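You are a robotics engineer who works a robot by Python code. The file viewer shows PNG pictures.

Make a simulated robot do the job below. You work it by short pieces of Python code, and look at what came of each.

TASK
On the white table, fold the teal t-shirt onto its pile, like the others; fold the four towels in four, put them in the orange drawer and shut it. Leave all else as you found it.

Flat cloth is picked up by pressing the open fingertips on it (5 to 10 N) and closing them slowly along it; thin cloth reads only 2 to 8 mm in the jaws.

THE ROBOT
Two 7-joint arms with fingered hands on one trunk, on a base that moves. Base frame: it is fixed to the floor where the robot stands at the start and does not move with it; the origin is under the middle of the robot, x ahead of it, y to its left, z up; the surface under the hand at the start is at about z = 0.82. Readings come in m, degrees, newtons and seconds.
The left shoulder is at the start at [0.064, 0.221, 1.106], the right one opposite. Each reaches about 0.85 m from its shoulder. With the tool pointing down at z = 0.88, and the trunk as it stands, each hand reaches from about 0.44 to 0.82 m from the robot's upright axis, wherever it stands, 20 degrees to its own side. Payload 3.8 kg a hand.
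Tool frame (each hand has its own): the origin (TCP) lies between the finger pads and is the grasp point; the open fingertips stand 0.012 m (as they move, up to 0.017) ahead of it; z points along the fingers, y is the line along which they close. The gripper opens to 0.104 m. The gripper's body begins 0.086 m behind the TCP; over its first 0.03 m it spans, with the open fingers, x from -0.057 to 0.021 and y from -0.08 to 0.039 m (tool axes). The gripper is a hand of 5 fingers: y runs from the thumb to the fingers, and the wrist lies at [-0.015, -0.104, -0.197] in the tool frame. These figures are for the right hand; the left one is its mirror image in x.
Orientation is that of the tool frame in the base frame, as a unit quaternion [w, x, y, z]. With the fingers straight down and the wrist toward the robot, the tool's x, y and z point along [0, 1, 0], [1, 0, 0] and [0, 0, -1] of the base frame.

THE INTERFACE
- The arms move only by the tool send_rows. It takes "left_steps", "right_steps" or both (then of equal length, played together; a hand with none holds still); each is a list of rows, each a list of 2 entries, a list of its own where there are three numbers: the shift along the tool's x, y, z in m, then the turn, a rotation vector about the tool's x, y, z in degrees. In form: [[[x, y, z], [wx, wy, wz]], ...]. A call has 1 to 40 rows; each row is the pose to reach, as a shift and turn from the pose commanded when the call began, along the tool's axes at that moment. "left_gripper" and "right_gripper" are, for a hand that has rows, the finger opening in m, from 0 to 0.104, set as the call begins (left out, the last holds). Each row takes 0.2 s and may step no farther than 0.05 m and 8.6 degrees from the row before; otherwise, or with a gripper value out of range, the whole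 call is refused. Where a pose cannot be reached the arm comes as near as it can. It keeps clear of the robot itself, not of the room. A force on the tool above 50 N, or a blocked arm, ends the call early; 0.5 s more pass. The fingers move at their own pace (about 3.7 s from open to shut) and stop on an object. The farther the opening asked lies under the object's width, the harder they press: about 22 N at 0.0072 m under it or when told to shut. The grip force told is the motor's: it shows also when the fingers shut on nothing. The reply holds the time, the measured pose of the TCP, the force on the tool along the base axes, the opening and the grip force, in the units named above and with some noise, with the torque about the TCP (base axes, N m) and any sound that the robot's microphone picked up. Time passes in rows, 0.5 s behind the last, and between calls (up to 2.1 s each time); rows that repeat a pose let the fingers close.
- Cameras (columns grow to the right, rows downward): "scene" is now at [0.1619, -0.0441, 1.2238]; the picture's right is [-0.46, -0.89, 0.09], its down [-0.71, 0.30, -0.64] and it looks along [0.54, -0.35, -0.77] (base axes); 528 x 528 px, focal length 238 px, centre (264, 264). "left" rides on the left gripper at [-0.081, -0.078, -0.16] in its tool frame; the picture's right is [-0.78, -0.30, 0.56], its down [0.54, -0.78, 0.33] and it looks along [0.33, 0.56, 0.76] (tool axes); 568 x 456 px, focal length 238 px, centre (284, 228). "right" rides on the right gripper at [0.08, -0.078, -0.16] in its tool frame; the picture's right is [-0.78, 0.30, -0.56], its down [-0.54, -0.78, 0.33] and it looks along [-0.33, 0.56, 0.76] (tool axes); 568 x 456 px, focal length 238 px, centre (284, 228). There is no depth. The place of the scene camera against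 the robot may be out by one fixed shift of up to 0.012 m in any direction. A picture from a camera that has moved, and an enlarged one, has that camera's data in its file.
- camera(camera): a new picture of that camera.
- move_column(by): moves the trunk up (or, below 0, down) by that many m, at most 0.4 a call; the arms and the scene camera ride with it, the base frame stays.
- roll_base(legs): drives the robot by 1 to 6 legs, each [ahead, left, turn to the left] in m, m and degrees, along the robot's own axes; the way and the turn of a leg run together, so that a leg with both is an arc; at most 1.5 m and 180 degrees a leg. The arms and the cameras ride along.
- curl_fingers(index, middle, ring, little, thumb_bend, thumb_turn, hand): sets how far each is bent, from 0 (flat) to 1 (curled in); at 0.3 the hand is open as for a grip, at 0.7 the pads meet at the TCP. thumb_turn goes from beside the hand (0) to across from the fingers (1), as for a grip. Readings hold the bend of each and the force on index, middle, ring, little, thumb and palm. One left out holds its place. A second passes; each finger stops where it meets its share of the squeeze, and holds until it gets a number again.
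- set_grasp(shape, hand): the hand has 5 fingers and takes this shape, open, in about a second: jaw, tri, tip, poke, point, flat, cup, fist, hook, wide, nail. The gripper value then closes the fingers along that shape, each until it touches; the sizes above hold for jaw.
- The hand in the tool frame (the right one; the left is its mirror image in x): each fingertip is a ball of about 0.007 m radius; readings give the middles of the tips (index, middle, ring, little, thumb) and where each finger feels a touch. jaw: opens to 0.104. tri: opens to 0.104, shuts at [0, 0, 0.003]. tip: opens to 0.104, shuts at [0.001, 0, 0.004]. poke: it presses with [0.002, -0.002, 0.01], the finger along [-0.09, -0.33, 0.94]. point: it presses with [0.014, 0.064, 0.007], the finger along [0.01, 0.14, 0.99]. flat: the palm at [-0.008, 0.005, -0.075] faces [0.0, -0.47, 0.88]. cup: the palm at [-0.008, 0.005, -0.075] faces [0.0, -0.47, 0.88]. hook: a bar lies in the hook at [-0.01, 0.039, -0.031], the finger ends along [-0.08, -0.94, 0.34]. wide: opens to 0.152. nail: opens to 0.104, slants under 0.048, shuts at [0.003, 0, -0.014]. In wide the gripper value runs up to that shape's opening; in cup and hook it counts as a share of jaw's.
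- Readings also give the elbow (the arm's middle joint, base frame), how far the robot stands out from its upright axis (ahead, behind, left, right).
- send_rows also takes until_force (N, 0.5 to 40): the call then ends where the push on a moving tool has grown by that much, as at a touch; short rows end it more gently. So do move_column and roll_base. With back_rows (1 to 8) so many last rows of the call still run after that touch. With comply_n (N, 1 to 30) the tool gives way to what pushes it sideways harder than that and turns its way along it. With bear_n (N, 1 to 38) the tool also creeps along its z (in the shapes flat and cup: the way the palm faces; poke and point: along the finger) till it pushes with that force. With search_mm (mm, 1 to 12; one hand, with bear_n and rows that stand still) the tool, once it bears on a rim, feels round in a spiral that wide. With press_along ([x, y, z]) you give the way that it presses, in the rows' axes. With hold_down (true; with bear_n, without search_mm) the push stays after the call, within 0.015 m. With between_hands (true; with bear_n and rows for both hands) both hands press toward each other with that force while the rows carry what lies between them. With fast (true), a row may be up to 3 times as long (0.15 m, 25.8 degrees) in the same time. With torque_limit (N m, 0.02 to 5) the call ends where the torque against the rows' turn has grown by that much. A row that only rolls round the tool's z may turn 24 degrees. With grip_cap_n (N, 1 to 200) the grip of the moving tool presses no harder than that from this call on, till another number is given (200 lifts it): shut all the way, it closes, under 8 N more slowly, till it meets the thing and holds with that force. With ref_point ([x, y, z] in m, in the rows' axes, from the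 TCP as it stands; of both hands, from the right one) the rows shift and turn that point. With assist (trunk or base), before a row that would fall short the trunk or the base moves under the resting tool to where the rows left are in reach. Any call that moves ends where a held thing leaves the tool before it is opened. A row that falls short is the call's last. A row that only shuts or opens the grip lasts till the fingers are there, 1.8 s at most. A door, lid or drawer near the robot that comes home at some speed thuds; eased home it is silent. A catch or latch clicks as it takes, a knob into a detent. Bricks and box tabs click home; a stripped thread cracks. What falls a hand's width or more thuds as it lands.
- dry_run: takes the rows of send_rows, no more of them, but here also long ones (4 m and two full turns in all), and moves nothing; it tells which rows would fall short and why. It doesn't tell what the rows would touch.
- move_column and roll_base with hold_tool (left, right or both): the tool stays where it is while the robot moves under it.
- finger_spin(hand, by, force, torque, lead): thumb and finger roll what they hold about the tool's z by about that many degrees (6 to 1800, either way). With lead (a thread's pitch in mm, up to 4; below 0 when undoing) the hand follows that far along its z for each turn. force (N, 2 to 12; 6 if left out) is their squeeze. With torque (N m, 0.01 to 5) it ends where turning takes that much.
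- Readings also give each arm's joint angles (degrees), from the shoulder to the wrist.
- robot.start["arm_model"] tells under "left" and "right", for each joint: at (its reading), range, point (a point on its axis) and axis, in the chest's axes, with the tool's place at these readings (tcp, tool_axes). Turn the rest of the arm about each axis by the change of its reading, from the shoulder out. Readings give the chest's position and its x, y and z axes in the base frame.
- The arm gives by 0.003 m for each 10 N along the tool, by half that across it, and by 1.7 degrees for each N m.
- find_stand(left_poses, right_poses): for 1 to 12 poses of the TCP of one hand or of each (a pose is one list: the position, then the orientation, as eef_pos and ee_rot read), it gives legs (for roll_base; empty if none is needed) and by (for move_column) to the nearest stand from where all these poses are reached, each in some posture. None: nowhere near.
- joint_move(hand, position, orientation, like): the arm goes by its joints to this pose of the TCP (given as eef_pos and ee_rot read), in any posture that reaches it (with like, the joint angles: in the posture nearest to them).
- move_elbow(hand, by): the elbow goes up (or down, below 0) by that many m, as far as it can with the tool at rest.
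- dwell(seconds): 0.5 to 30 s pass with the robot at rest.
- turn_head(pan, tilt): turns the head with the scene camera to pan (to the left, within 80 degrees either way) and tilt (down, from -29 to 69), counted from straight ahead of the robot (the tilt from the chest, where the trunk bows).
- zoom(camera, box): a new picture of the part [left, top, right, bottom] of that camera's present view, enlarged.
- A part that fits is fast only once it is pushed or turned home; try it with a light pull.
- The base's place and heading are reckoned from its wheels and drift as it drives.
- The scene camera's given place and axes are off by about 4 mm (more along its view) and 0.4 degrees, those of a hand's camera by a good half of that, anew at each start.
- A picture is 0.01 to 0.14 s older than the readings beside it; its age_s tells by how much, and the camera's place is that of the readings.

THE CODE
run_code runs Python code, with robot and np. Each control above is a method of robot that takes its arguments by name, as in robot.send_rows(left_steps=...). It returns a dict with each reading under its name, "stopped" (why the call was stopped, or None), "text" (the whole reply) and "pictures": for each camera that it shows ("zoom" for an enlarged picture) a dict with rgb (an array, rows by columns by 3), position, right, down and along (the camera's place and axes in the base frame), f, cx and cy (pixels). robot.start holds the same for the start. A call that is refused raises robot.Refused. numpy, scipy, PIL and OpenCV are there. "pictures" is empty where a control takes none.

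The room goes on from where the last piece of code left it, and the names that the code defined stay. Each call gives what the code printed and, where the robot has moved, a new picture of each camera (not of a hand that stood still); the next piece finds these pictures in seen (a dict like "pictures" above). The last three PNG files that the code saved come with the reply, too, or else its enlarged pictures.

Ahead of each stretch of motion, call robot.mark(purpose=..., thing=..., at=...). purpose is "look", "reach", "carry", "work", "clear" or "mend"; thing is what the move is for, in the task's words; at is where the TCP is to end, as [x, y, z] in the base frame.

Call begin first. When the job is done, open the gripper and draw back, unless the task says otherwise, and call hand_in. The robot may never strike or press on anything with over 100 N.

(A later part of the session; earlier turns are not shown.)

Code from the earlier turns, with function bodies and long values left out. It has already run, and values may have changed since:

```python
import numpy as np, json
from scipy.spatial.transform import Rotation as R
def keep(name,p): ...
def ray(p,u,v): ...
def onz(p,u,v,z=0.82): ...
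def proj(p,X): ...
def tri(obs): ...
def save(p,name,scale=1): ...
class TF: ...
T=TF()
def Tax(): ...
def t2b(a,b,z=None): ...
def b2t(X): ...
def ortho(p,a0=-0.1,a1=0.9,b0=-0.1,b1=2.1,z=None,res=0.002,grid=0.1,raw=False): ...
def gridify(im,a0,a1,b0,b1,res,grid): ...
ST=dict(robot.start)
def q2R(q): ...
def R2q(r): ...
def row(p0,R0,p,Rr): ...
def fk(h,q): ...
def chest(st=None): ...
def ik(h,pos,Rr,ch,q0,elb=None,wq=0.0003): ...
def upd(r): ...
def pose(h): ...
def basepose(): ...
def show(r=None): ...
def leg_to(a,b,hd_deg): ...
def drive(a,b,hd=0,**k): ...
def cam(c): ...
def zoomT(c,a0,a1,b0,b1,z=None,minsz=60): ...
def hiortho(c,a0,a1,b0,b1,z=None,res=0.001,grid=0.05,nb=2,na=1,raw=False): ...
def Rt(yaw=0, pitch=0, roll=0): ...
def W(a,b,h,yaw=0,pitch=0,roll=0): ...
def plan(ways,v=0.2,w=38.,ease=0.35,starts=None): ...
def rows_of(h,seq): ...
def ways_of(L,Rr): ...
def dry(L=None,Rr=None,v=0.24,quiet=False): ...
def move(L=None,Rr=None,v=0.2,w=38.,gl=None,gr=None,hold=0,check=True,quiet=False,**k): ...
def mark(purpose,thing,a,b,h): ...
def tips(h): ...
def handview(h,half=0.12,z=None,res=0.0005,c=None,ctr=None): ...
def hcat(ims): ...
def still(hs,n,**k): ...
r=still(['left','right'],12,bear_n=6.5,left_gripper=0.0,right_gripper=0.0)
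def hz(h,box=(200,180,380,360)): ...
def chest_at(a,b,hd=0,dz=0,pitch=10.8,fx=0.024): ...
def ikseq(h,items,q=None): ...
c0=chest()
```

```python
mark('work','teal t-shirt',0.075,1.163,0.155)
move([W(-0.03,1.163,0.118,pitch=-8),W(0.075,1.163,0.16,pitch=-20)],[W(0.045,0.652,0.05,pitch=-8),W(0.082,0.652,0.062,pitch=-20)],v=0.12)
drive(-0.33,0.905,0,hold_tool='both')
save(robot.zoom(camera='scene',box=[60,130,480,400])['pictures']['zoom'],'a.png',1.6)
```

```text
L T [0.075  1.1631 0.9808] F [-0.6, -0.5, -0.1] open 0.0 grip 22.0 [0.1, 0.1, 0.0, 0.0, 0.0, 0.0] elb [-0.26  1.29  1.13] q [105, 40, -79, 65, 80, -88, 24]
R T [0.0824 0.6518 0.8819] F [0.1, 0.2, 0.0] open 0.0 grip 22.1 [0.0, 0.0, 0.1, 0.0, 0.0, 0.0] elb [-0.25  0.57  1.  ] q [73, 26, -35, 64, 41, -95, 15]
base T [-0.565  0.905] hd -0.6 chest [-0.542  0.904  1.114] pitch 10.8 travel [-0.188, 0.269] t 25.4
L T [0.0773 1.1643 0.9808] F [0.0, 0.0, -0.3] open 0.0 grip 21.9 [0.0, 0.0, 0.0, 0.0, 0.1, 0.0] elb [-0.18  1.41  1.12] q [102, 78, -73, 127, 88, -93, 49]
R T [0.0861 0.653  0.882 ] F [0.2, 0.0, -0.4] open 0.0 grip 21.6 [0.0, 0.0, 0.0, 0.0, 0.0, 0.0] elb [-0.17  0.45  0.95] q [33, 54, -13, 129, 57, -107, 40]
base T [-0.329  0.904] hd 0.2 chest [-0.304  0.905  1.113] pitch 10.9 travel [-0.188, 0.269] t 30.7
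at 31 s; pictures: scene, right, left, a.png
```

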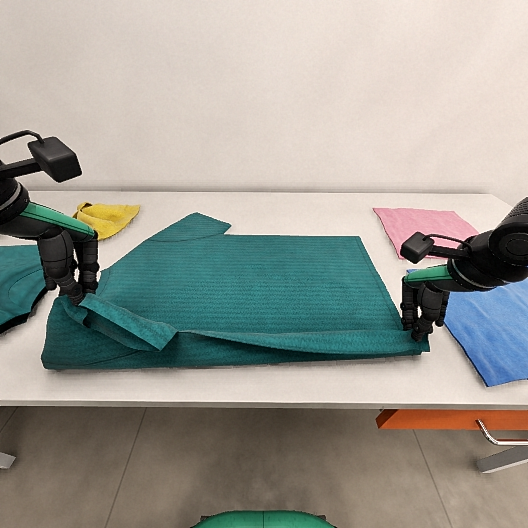

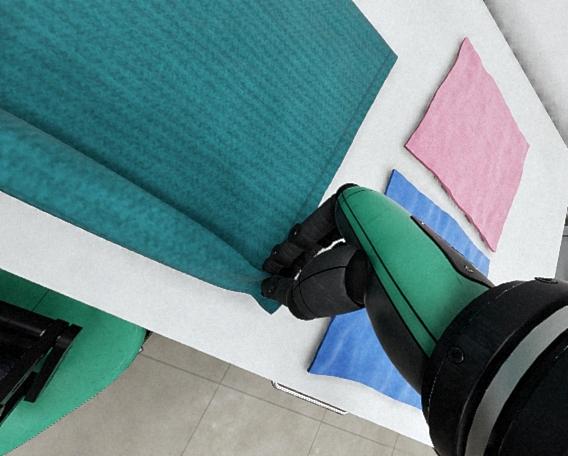

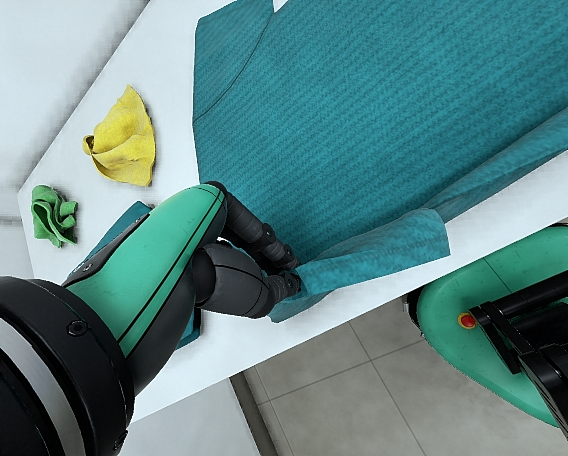

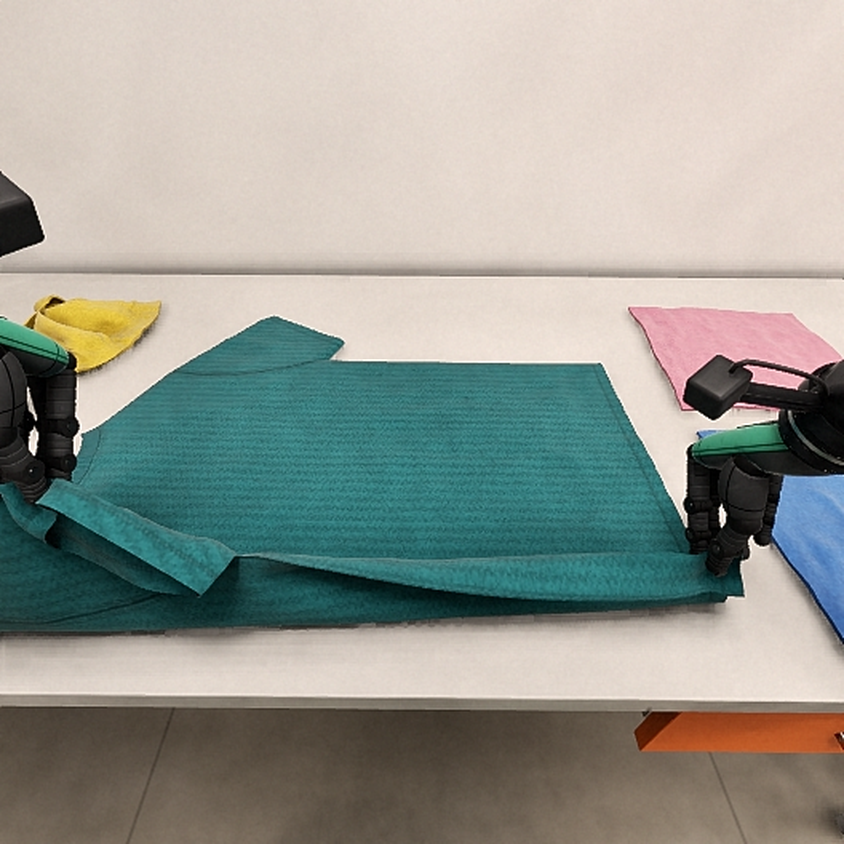

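```python
mark('work','teal t-shirt',0.232,1.163,0.045)
Lw=[W(0.16,1.163,0.13,pitch=-38),W(0.232,1.163,0.045,pitch=-50)];Rw=[W(0.108,0.652,0.055,pitch=-38),W(0.125,0.652,0.038,pitch=-50)]
dry(Lw,Rw)
move(Lw,Rw,v=0.1)
save(robot.zoom(camera='scene',box=[30,130,480,400])['pictures']['zoom'],'a.png',1.6)
save(hiortho('scene',-0.05,0.7,0.5,1.5,z=0.83,nb=2,na=2),'b.png')
save(hcat([hz('left',(150,120,420,390)),hz('right',(150,120,420,390))]),'c.png')
```

```text
DRY 7 every row is in reach
L T [0.2312 1.1629 0.8648] F [-0.4, -0.5, -0.1] open 0.0 grip 21.7 [0.1, 0.1, 0.0, 0.0, 0.0, 0.1] elb [-0.01  1.26  1.08] q [95, 32, -84, 51, 88, -101, 19]
R T [0.1252 0.6524 0.8577] F [0.1, 0.0, -0.2] open 0.0 grip 22.2 [0.0, 0.1, 0.0, 0.0, 0.1, 0.0] elb [-0.08  0.48  1.  ] q [67, 48, -51, 91, 76, -113, 36]
base T [-0.329  0.904] hd 0.2 chest [-0.304  0.905  1.113] pitch 10.9 travel [-0.188, 0.269] t 33.9
at 34 s; pictures: scene, right, left, a.png, b.png, c.png
```

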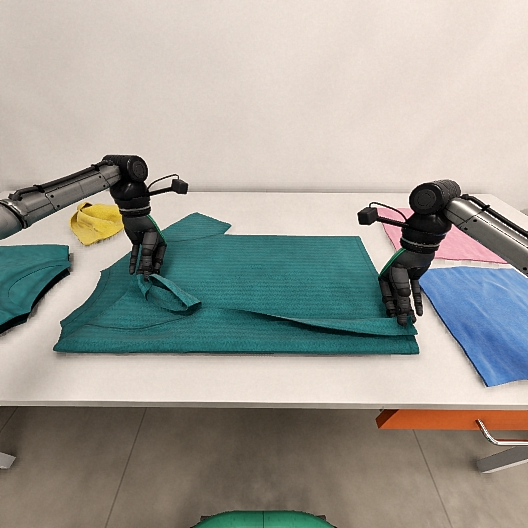

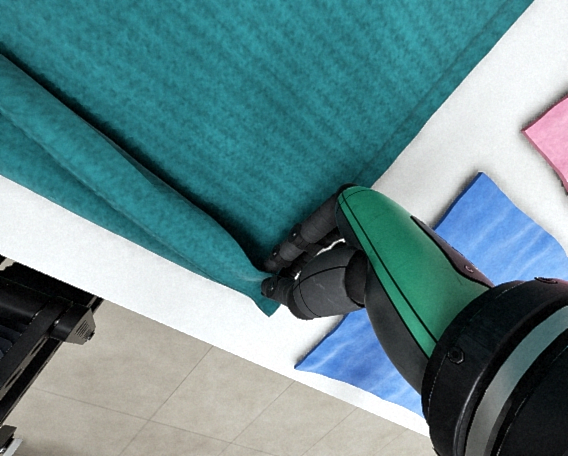

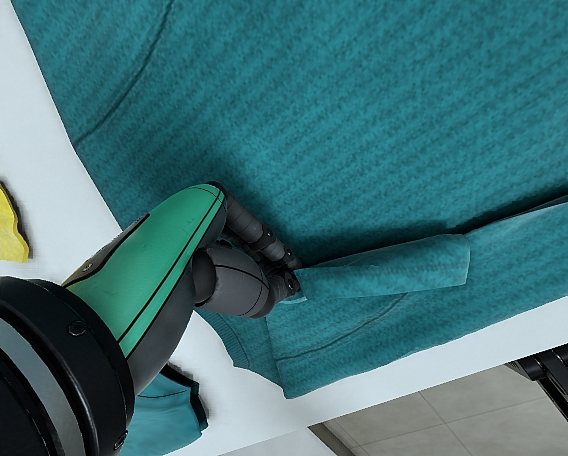

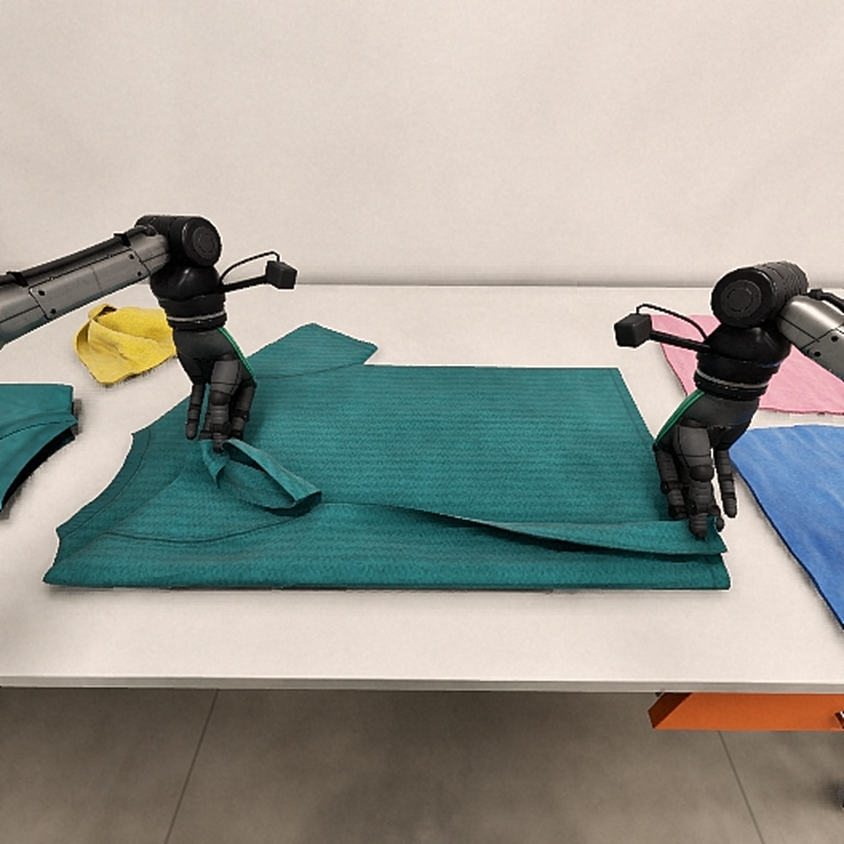

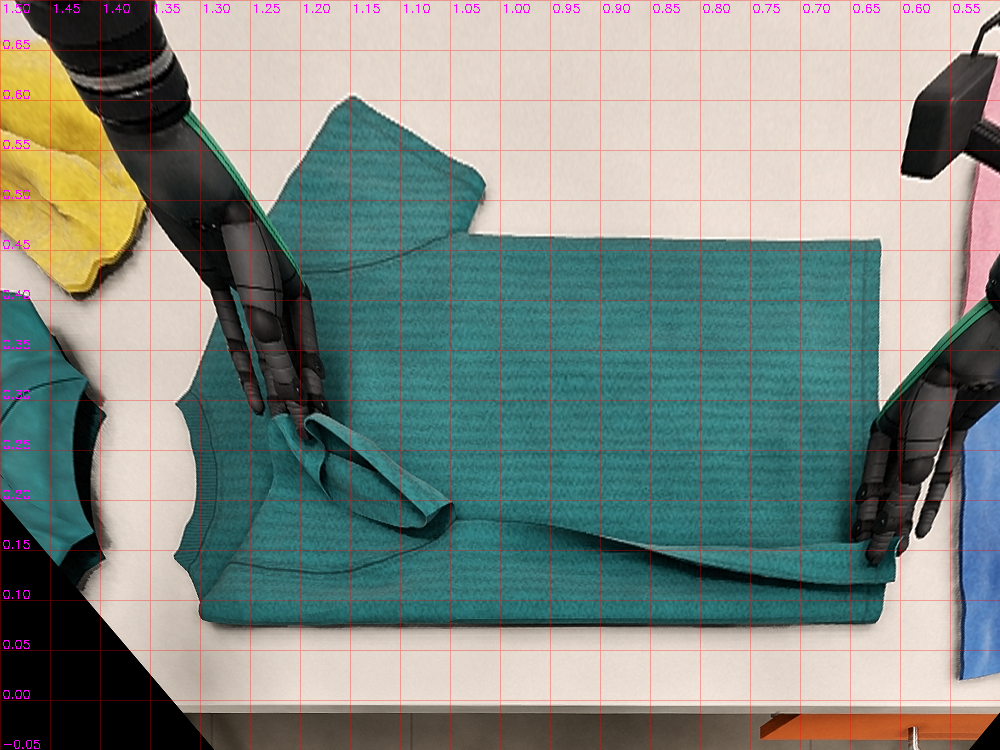

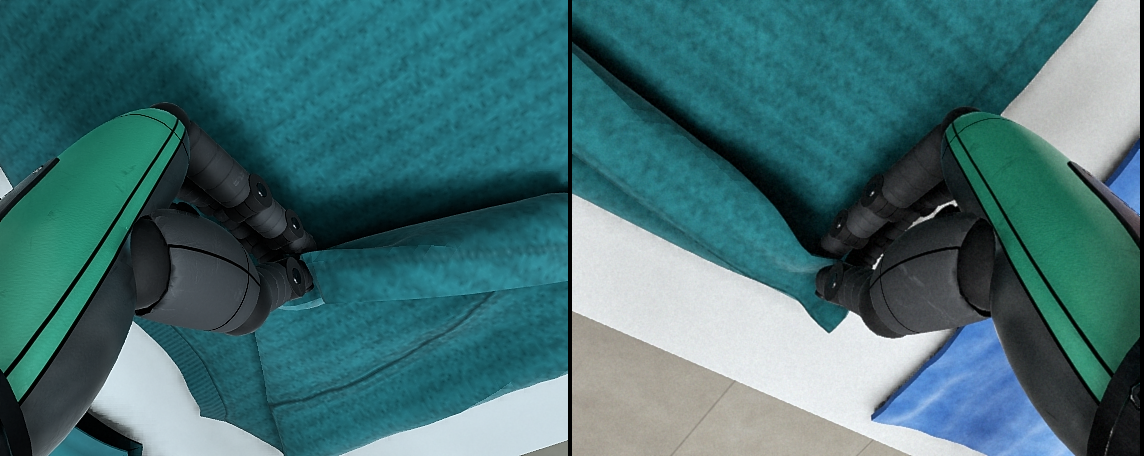

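```python
mark('clear','teal t-shirt',0.245,1.163,0.05)
r=move(W(0.243,1.163,0.048,pitch=-50),W(0.132,0.652,0.042,pitch=-50),v=0.02,gl=0.04,gr=0.04,hold=3)
save(robot.zoom(camera='scene',box=[30,130,480,400])['pictures']['zoom'],'a.png',1.6)
save(hcat([hz('left',(150,120,420,390)),hz('right',(150,120,420,390))]),'c.png')
```

```text
L T [0.2432 1.1626 0.8681] F [-0.2, -0.4, -0.4] open 0.04 grip 0.2 [0.1, 0.0, 0.1, 0.0, 0.0, 0.1] elb [0.   1.24 1.08] q [96, 28, -84, 44, 88, -102, 16]
R T [0.1313 0.6517 0.8623] F [0.0, -0.2, -0.2] open 0.04 grip 0.0 [0.1, 0.0, 0.0, 0.0, 0.0, 0.0] elb [-0.07  0.48  1.03] q [74, 50, -60, 90, 81, -110, 36]
base T [-0.329  0.904] hd 0.2 chest [-0.304  0.905  1.113] pitch 10.9 travel [-0.188, 0.269] t 35.8
at 36 s; pictures: scene, right, left, a.png, c.png
```

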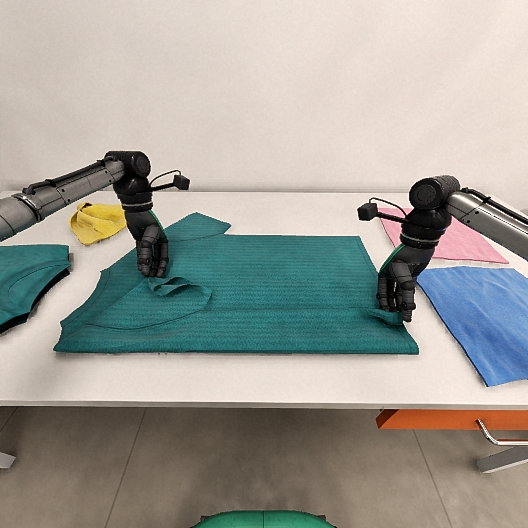

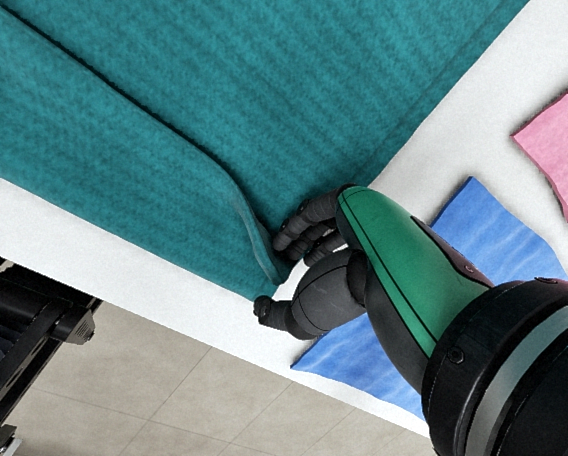

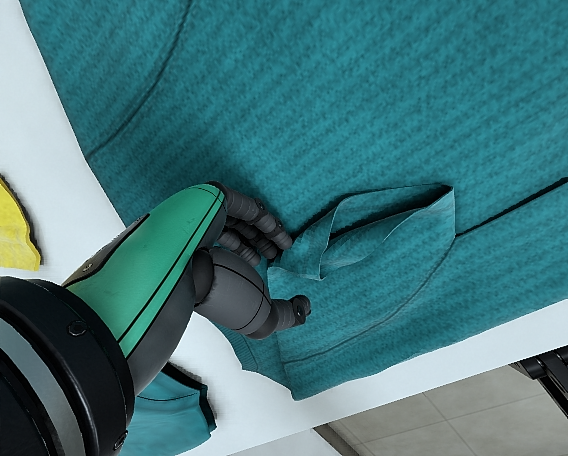

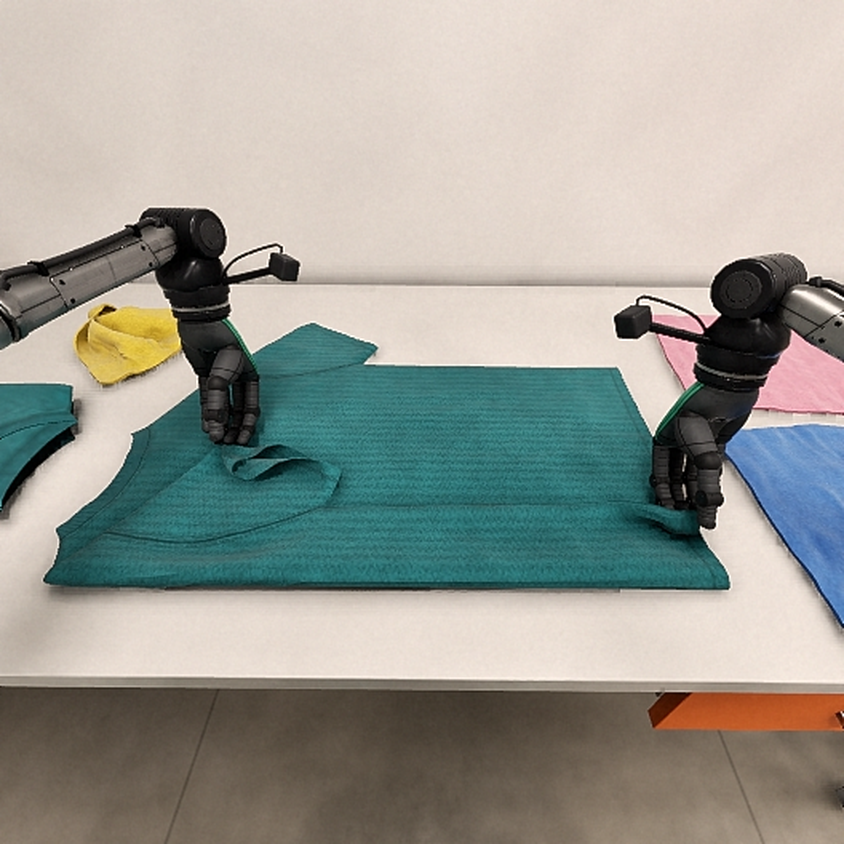

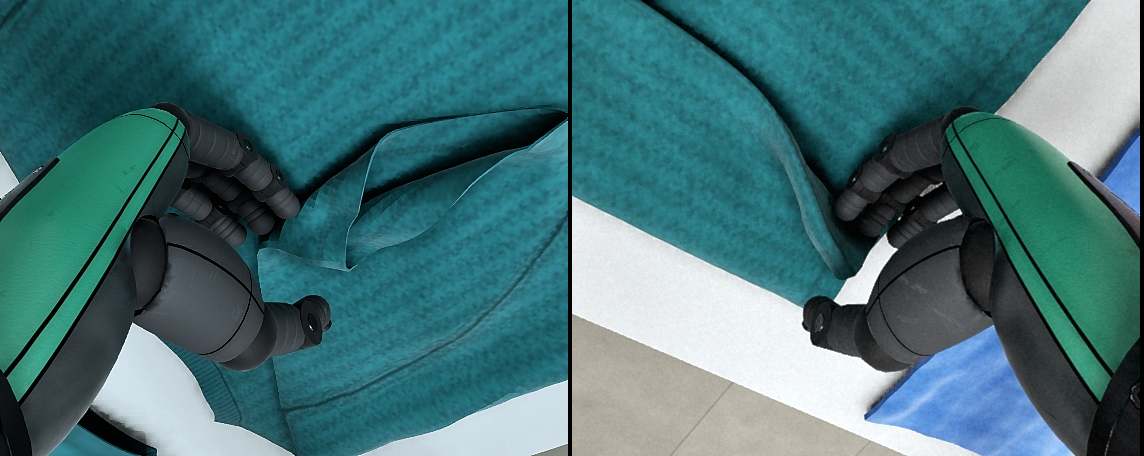

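```python
mark('reach','teal t-shirt',0.553,1.152,0.07)
Lw=[W(0.28,1.163,0.036,pitch=-22),W(0.33,1.16,0.034,pitch=-5),W(0.44,1.152,0.07,pitch=1.5)]
Rw=[W(0.165,0.65,0.034,pitch=-22),W(0.215,0.648,0.032,pitch=-5),W(0.31,0.645,0.07,pitch=1.5)]
move(Lw,Rw,v=0.15,gl=0.046,gr=0.046)
drive(-0.225,0.905,0)
save(hiortho('scene',-0.05,0.7,0.5,1.5,z=0.83,nb=2,na=2),'b.png')
save(hcat([handview('left',z=0.826),handview('right',z=0.823)]),'a.png')
```

```text
L T [0.4393 1.1533 0.891 ] F [-0.5, 0.2, 0.3] open 0.0448 grip 0.1 [0.0, 0.0, 0.1, 0.0, 0.0, 0.1] elb [0.01 1.23 1.08] q [94, 26, -78, 43, 67, -55, 20]
R T [0.3105 0.6458 0.8909] F [0.0, -0.3, -0.1] open 0.0448 grip 0.1 [0.0, 0.0, 0.0, 0.1, 0.0, 0.0] elb [-0.08  0.47  1.03] q [73, 52, -56, 94, 51, -70, 36]
base T [-0.329  0.904] hd 0.2 chest [-0.304  0.905  1.113] pitch 10.9 travel [-0.188, 0.269] t 38.8
L T [0.5433 1.1533 0.8894] F [-0.5, 0.3, -0.3] open 0.0448 grip 0.2 [0.1, 0.0, 0.0, 0.1, 0.0, 0.1] elb [0.11 1.23 1.08] q [94, 26, -78, 43, 67, -55, 20]
R T [0.413  0.6463 0.8898] F [0.0, -0.2, -0.2] open 0.0448 grip 0.1 [0.0, 0.1, 0.1, 0.0, 0.0, 0.0] elb [0.02 0.47 1.03] q [73, 52, -56, 94, 51, -70, 37]
base T [-0.224  0.908] hd 0.4 chest [-0.201  0.906  1.112] pitch 11.0 travel [-0.187, 0.269] t 40.8
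at 41 s; pictures: scene, right, left, b.png, a.png
```

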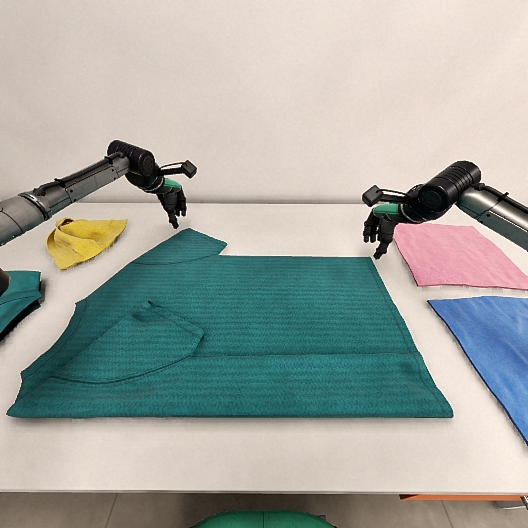

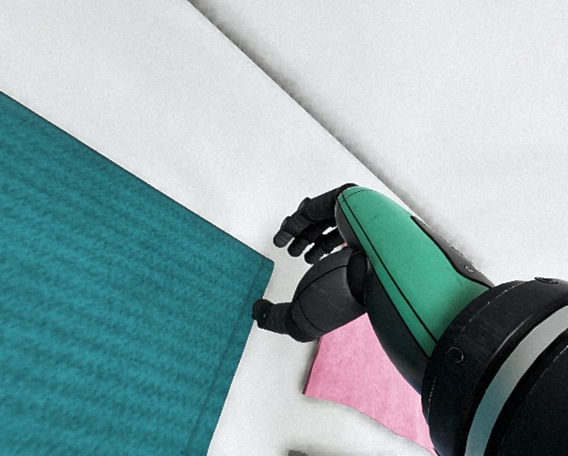

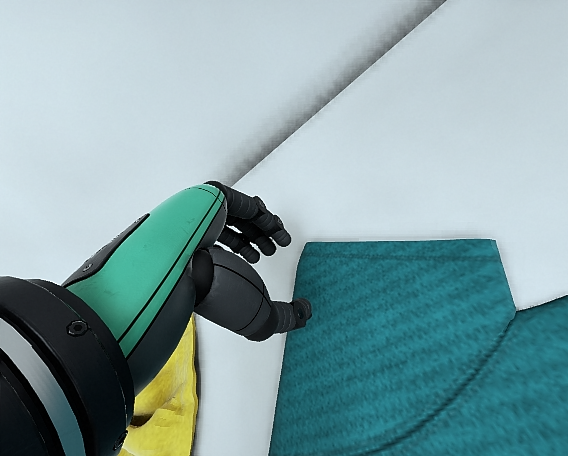

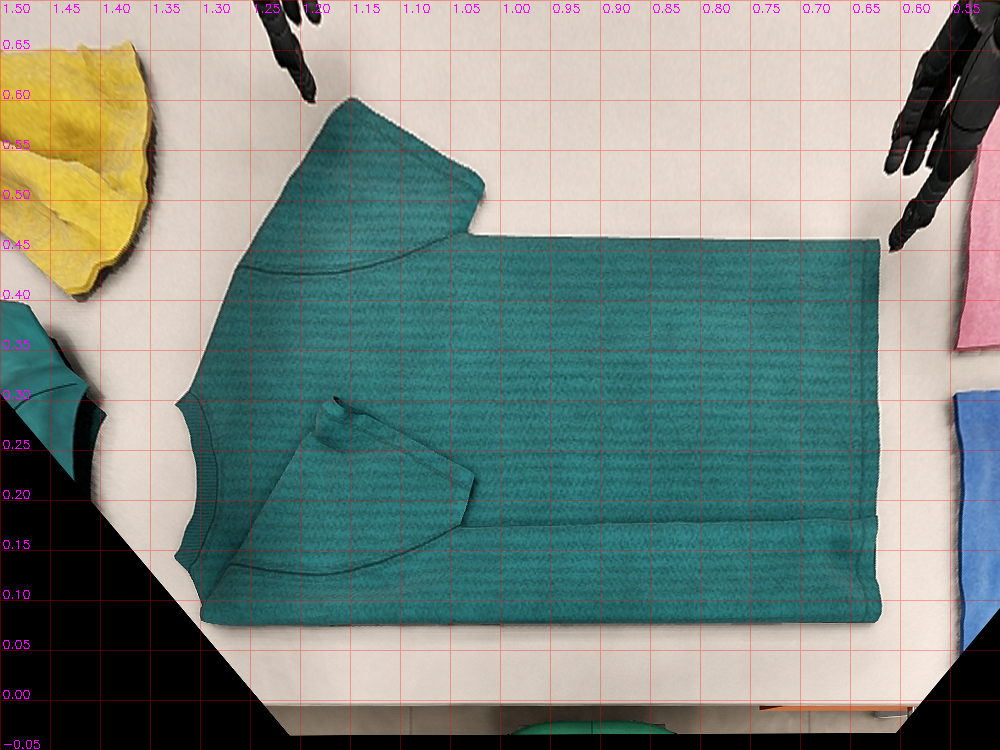

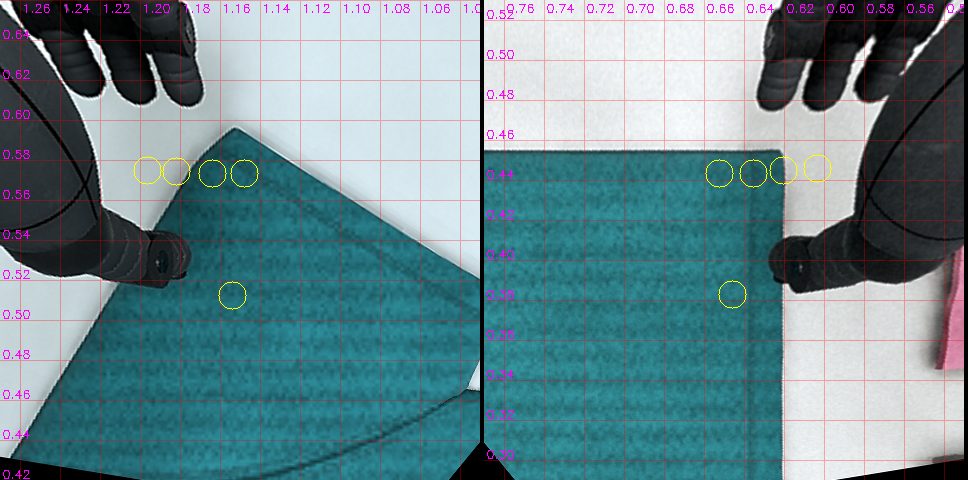

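```python
def pinch(hs,keep_side=None,n_press=7,bear=6.5):
    # keep_side: {hand:+1 fingers stay, -1 thumb stays}
    r=still(hs,n_press,bear_n=bear)
    if min(ST[h+'_force'][2] for h in hs)<3.0: r=still(hs,3,bear_n=bear)
    for h in hs: print(h,'pressed at',b2t(ST[h+'_eef_pos']).round(4),ST[h+'_force'])
    n=int(np.ceil(max(ST[h+'_opening'] for h in hs)/0.028/0.2))+3
    kw={}
    for h in hs:
        o=ST[h+'_opening']; s=(keep_side or {}).get(h,0)
        kw[h+'_steps']=[[[0,float(s*min(o/2,0.0028*(i+1))),0],[0,0,0]] for i in range(n)]
        kw[h+'_gripper']=0.0
    r=upd(robot.send_rows(bear_n=bear,**kw)); show(r); return r
mark('reach','teal t-shirt',0.547,1.149,0.014)
move(W(0.547,1.149,0.026,pitch=1.5),W(0.414,0.647,0.022,pitch=1.5),v=0.12,quiet=True)
pinch(['left','right'],{'left':-1,'right':-1})
save(hcat([hz('left'),hz('right')]),'a.png')
save(hiortho('scene',-0.05,0.7,0.5,1.5,z=0.83,nb=2,na=2),'b.png')
```

```text
left pressed at [0.5456 1.149  0.8336] [-0.3, -0.3, 6.8]
right pressed at [0.4134 0.6478 0.8317] [0.0, 0.0, 6.4]
L T [0.5234 1.1482 0.8338] F [-0.5, -0.6, 5.6] open 0.0 grip 21.3 [0.0, 0.1, 0.0, 0.1, 0.0, 0.0] elb [0.1  1.25 1.05] q [88, 30, -78, 51, 62, -51, 26]
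R T [0.3901 0.647  0.8319] F [0.2, 0.7, 5.5] open 0.0 grip 21.9 [0.0, 0.0, 0.0, 0.1, 0.1, 0.1] elb [-0.    0.46  1.01] q [65, 55, -57, 98, 46, -64, 41]
base T [-0.225  0.908] hd 0.4 chest [-0.203  0.907  1.113] pitch 10.8 travel [-0.187, 0.269] t 46.5
at 47 s; pictures: scene, right, left, a.png, b.png
```

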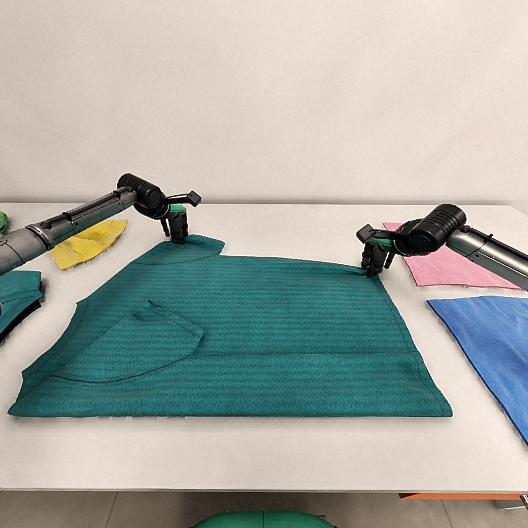

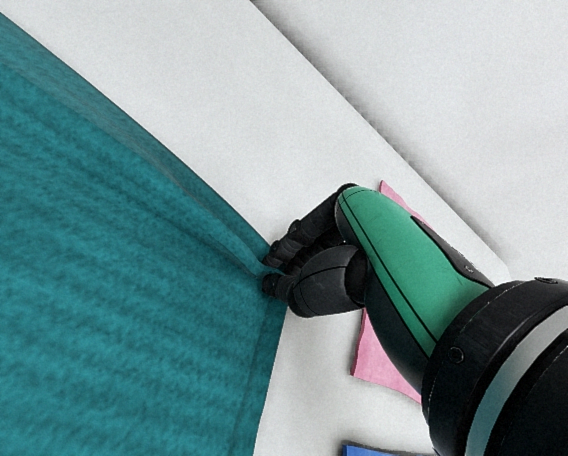

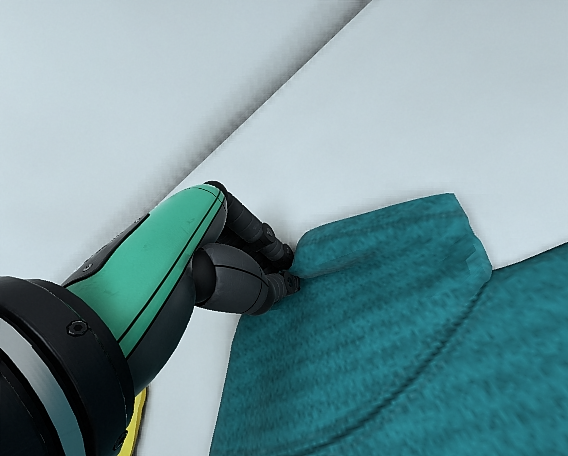

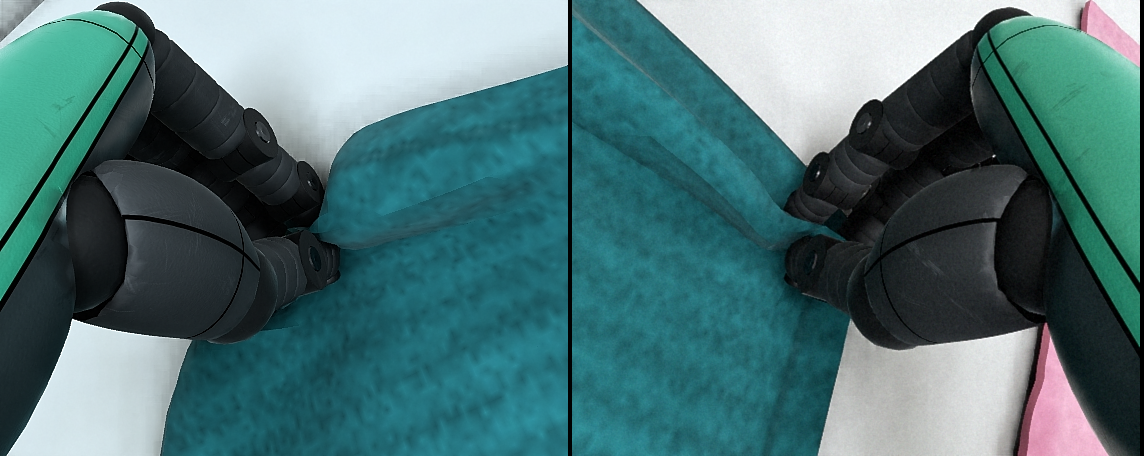

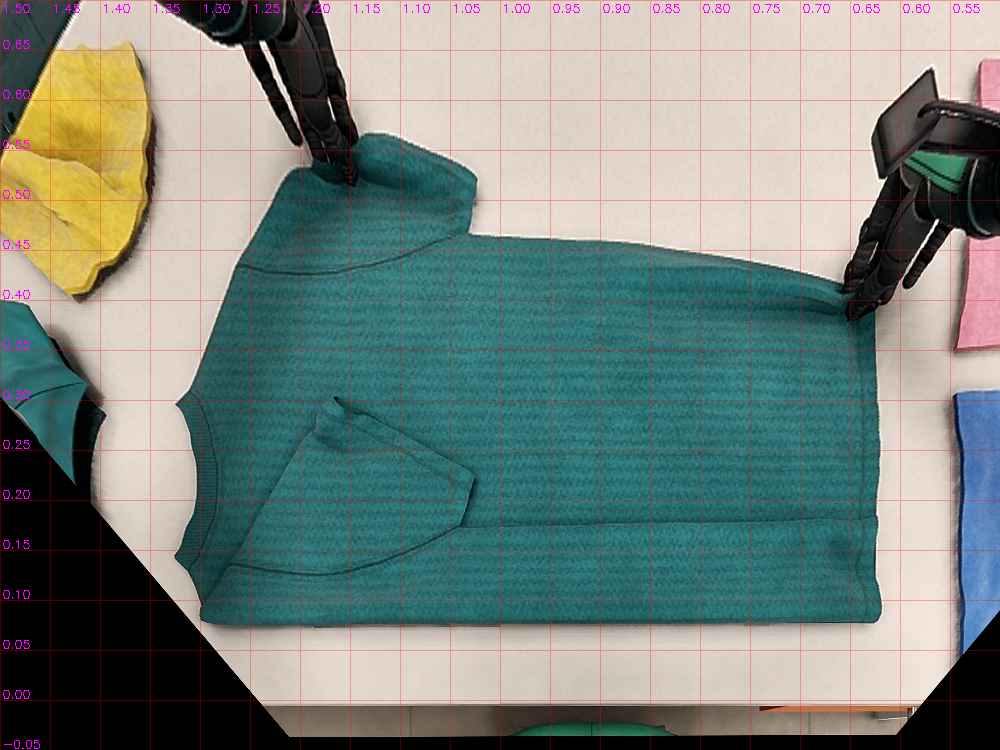

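```python
mark('work','teal t-shirt',0.188,1.149,0.042)
move([W(0.505,1.149,0.05,pitch=3),W(0.44,1.149,0.135,pitch=10),W(0.358,1.149,0.165,pitch=16)],[W(0.387,0.647,0.032,pitch=3),W(0.372,0.647,0.05,pitch=10),W(0.352,0.647,0.058,pitch=16)],v=0.12)
drive(-0.37,0.905,0,hold_tool='both')
Lw=[W(0.27,1.149,0.135,pitch=27),W(0.19,1.149,0.045,pitch=35)];Rw=[W(0.33,0.647,0.052,pitch=27),W(0.316,0.647,0.038,pitch=35)]
move(Lw,Rw,v=0.1)
save(robot.zoom(camera='scene',box=[30,130,480,400])['pictures']['zoom'],'a.png',1.6)
save(hiortho('scene',-0.05,0.7,0.5,1.5,z=0.83,nb=2,na=2),'b.png')
```

```text
L T [0.3587 1.1491 0.9807] F [-0.5, -0.1, -0.3] open 0.0 grip 21.7 [0.0, 0.1, 0.0, 0.0, 0.1, 0.0] elb [-0.03  1.39  1.09] q [90, 68, -72, 118, 48, -65, 56]
R T [0.3529 0.647  0.8735] F [0.4, 0.0, -0.3] open 0.0 grip 21.9 [0.0, 0.0, 0.1, 0.1, 0.0, 0.1] elb [-0.06  0.42  1.03] q [57, 68, -53, 118, 34, -57, 56]
base T [-0.224  0.908] hd 0.4 chest [-0.202  0.907  1.113] pitch 10.9 travel [-0.187, 0.269] t 49.4
L T [0.3603 1.1496 0.9798] F [0.0, -0.3, -0.1] open 0.0 grip 22.2 [0.0, 0.0, 0.0, 0.0, 0.0, 0.0] elb [-0.08  1.31  1.09] q [94, 46, -75, 80, 52, -56, 40]
R T [0.3549 0.6476 0.8734] F [0.3, 0.1, -0.2] open 0.0 grip 22.0 [0.0, 0.0, 0.0, 0.0, 0.0, 0.1] elb [-0.1   0.5   1.01] q [71, 43, -56, 79, 38, -52, 37]
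base T [-0.371  0.904] hd -0.3 chest [-0.346  0.904  1.113] pitch 10.9 travel [-0.188, 0.268] t 53.2
L T [0.1893 1.1488 0.8659] F [-0.3, -0.1, 0.6] open 0.0 grip 21.9 [0.0, 0.0, 0.0, 0.0, 0.0, 0.1] elb [-0.22  1.4   1.05] q [65, 76, -79, 127, -9, -51, 93]
R T [0.3153 0.6472 0.8586] F [0.1, 0.1, 0.0] open 0.0 grip 22.8 [0.1, 0.0, 0.1, 0.0, 0.1, 0.0] elb [-0.17  0.47  0.97] q [50, 52, -49, 98, 2, -40, 64]
base T [-0.371  0.904] hd -0.3 chest [-0.347  0.904  1.114] pitch 10.8 travel [-0.188, 0.268] t 56.7
at 57 s; pictures: scene, right, left, a.png, b.png
```

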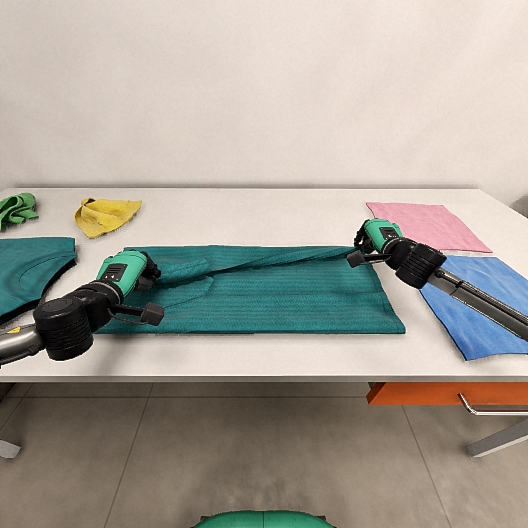

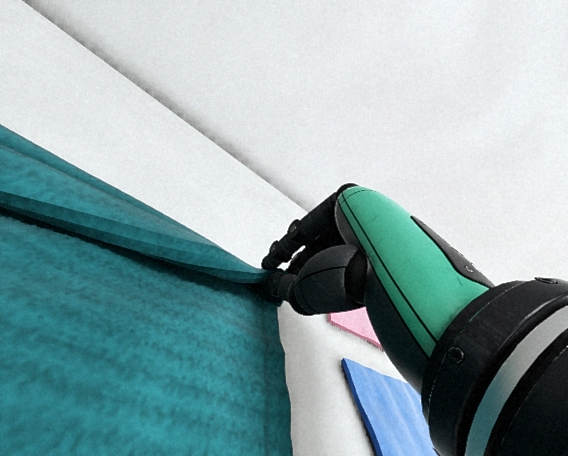

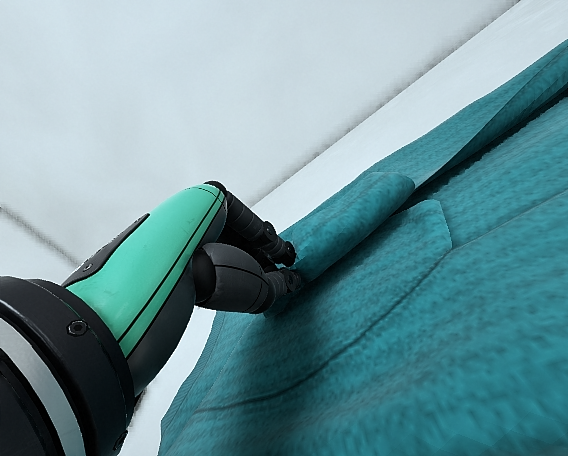

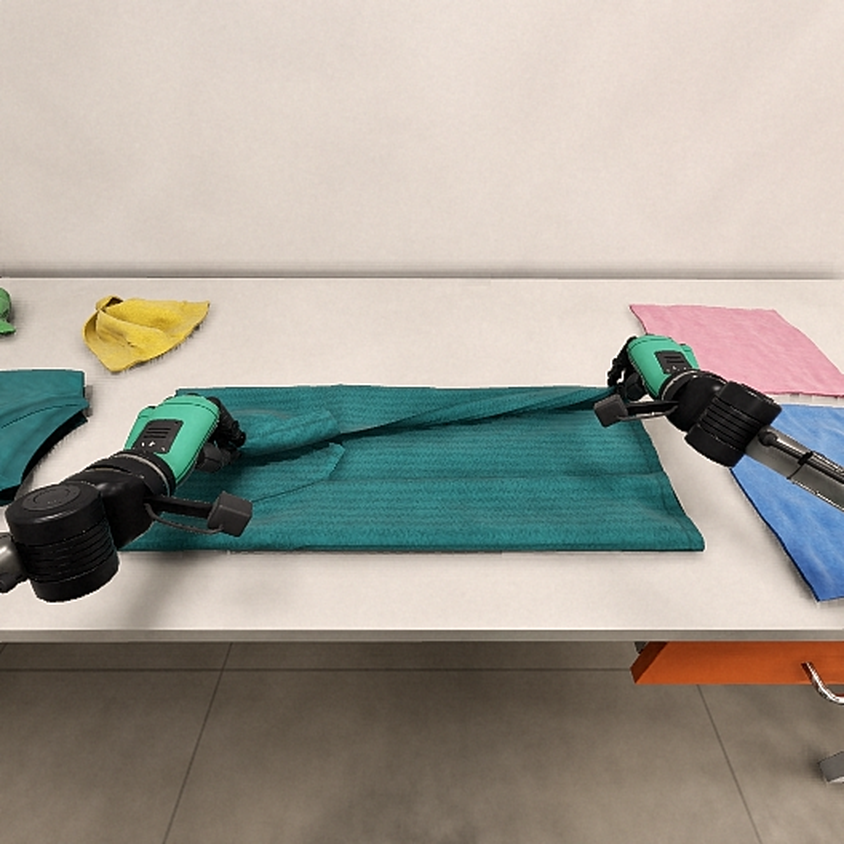

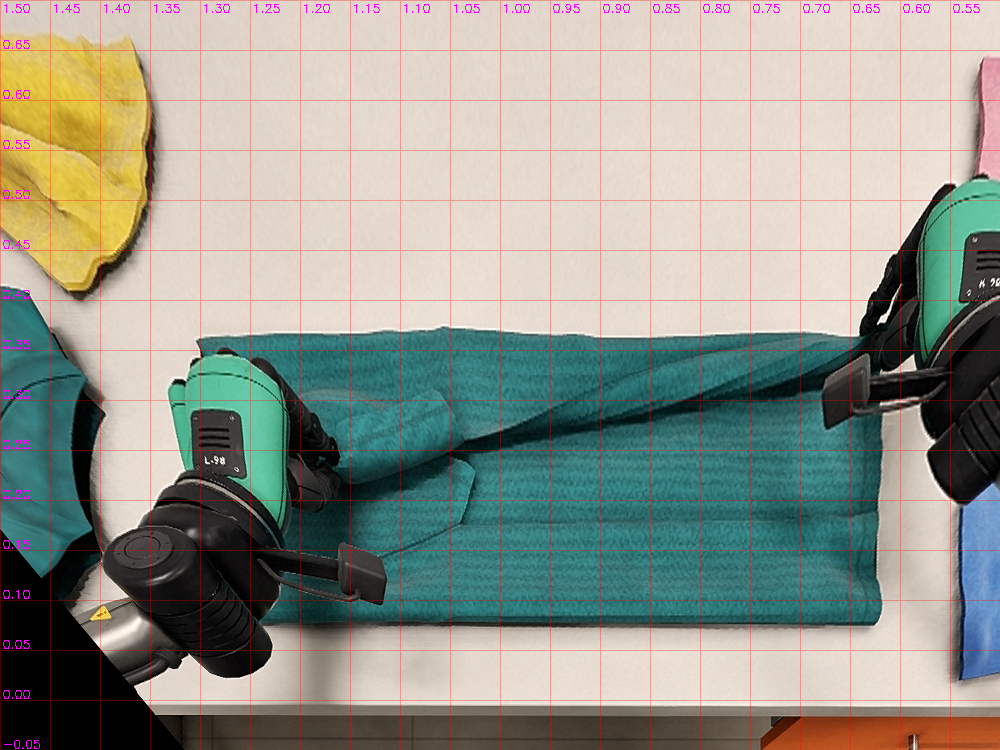

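```python
mark('clear','teal t-shirt',0.178,1.149,0.048)
r=move(W(0.178,1.149,0.048,pitch=35),W(0.307,0.647,0.042,pitch=35),v=0.02,gl=0.04,gr=0.04,hold=3)
save(robot.zoom(camera='scene',box=[30,170,450,370])['pictures']['zoom'],'a.png',2)
save(hcat([hz('left',(150,120,420,390)),hz('right',(150,120,420,390))]),'c.png')
```

```text
L T [0.1781 1.1492 0.8678] F [-0.6, 0.0, 0.1] open 0.0392 grip 0.0 [0.0, 0.0, 0.0, 0.0, 0.2, 0.0] elb [-0.23  1.4   1.06] q [65, 78, -79, 130, -9, -52, 93]
R T [0.3071 0.6467 0.8616] F [0.4, -0.2, -0.1] open 0.0407 grip 0.0 [0.1, 0.0, 0.1, 0.0, 0.0, 0.1] elb [-0.17  0.46  0.97] q [50, 53, -49, 100, 3, -40, 64]
base T [-0.371  0.904] hd -0.3 chest [-0.347  0.904  1.114] pitch 10.8 travel [-0.188, 0.268] t 58.8
at 59 s; pictures: scene, right, left, a.png, c.png
```

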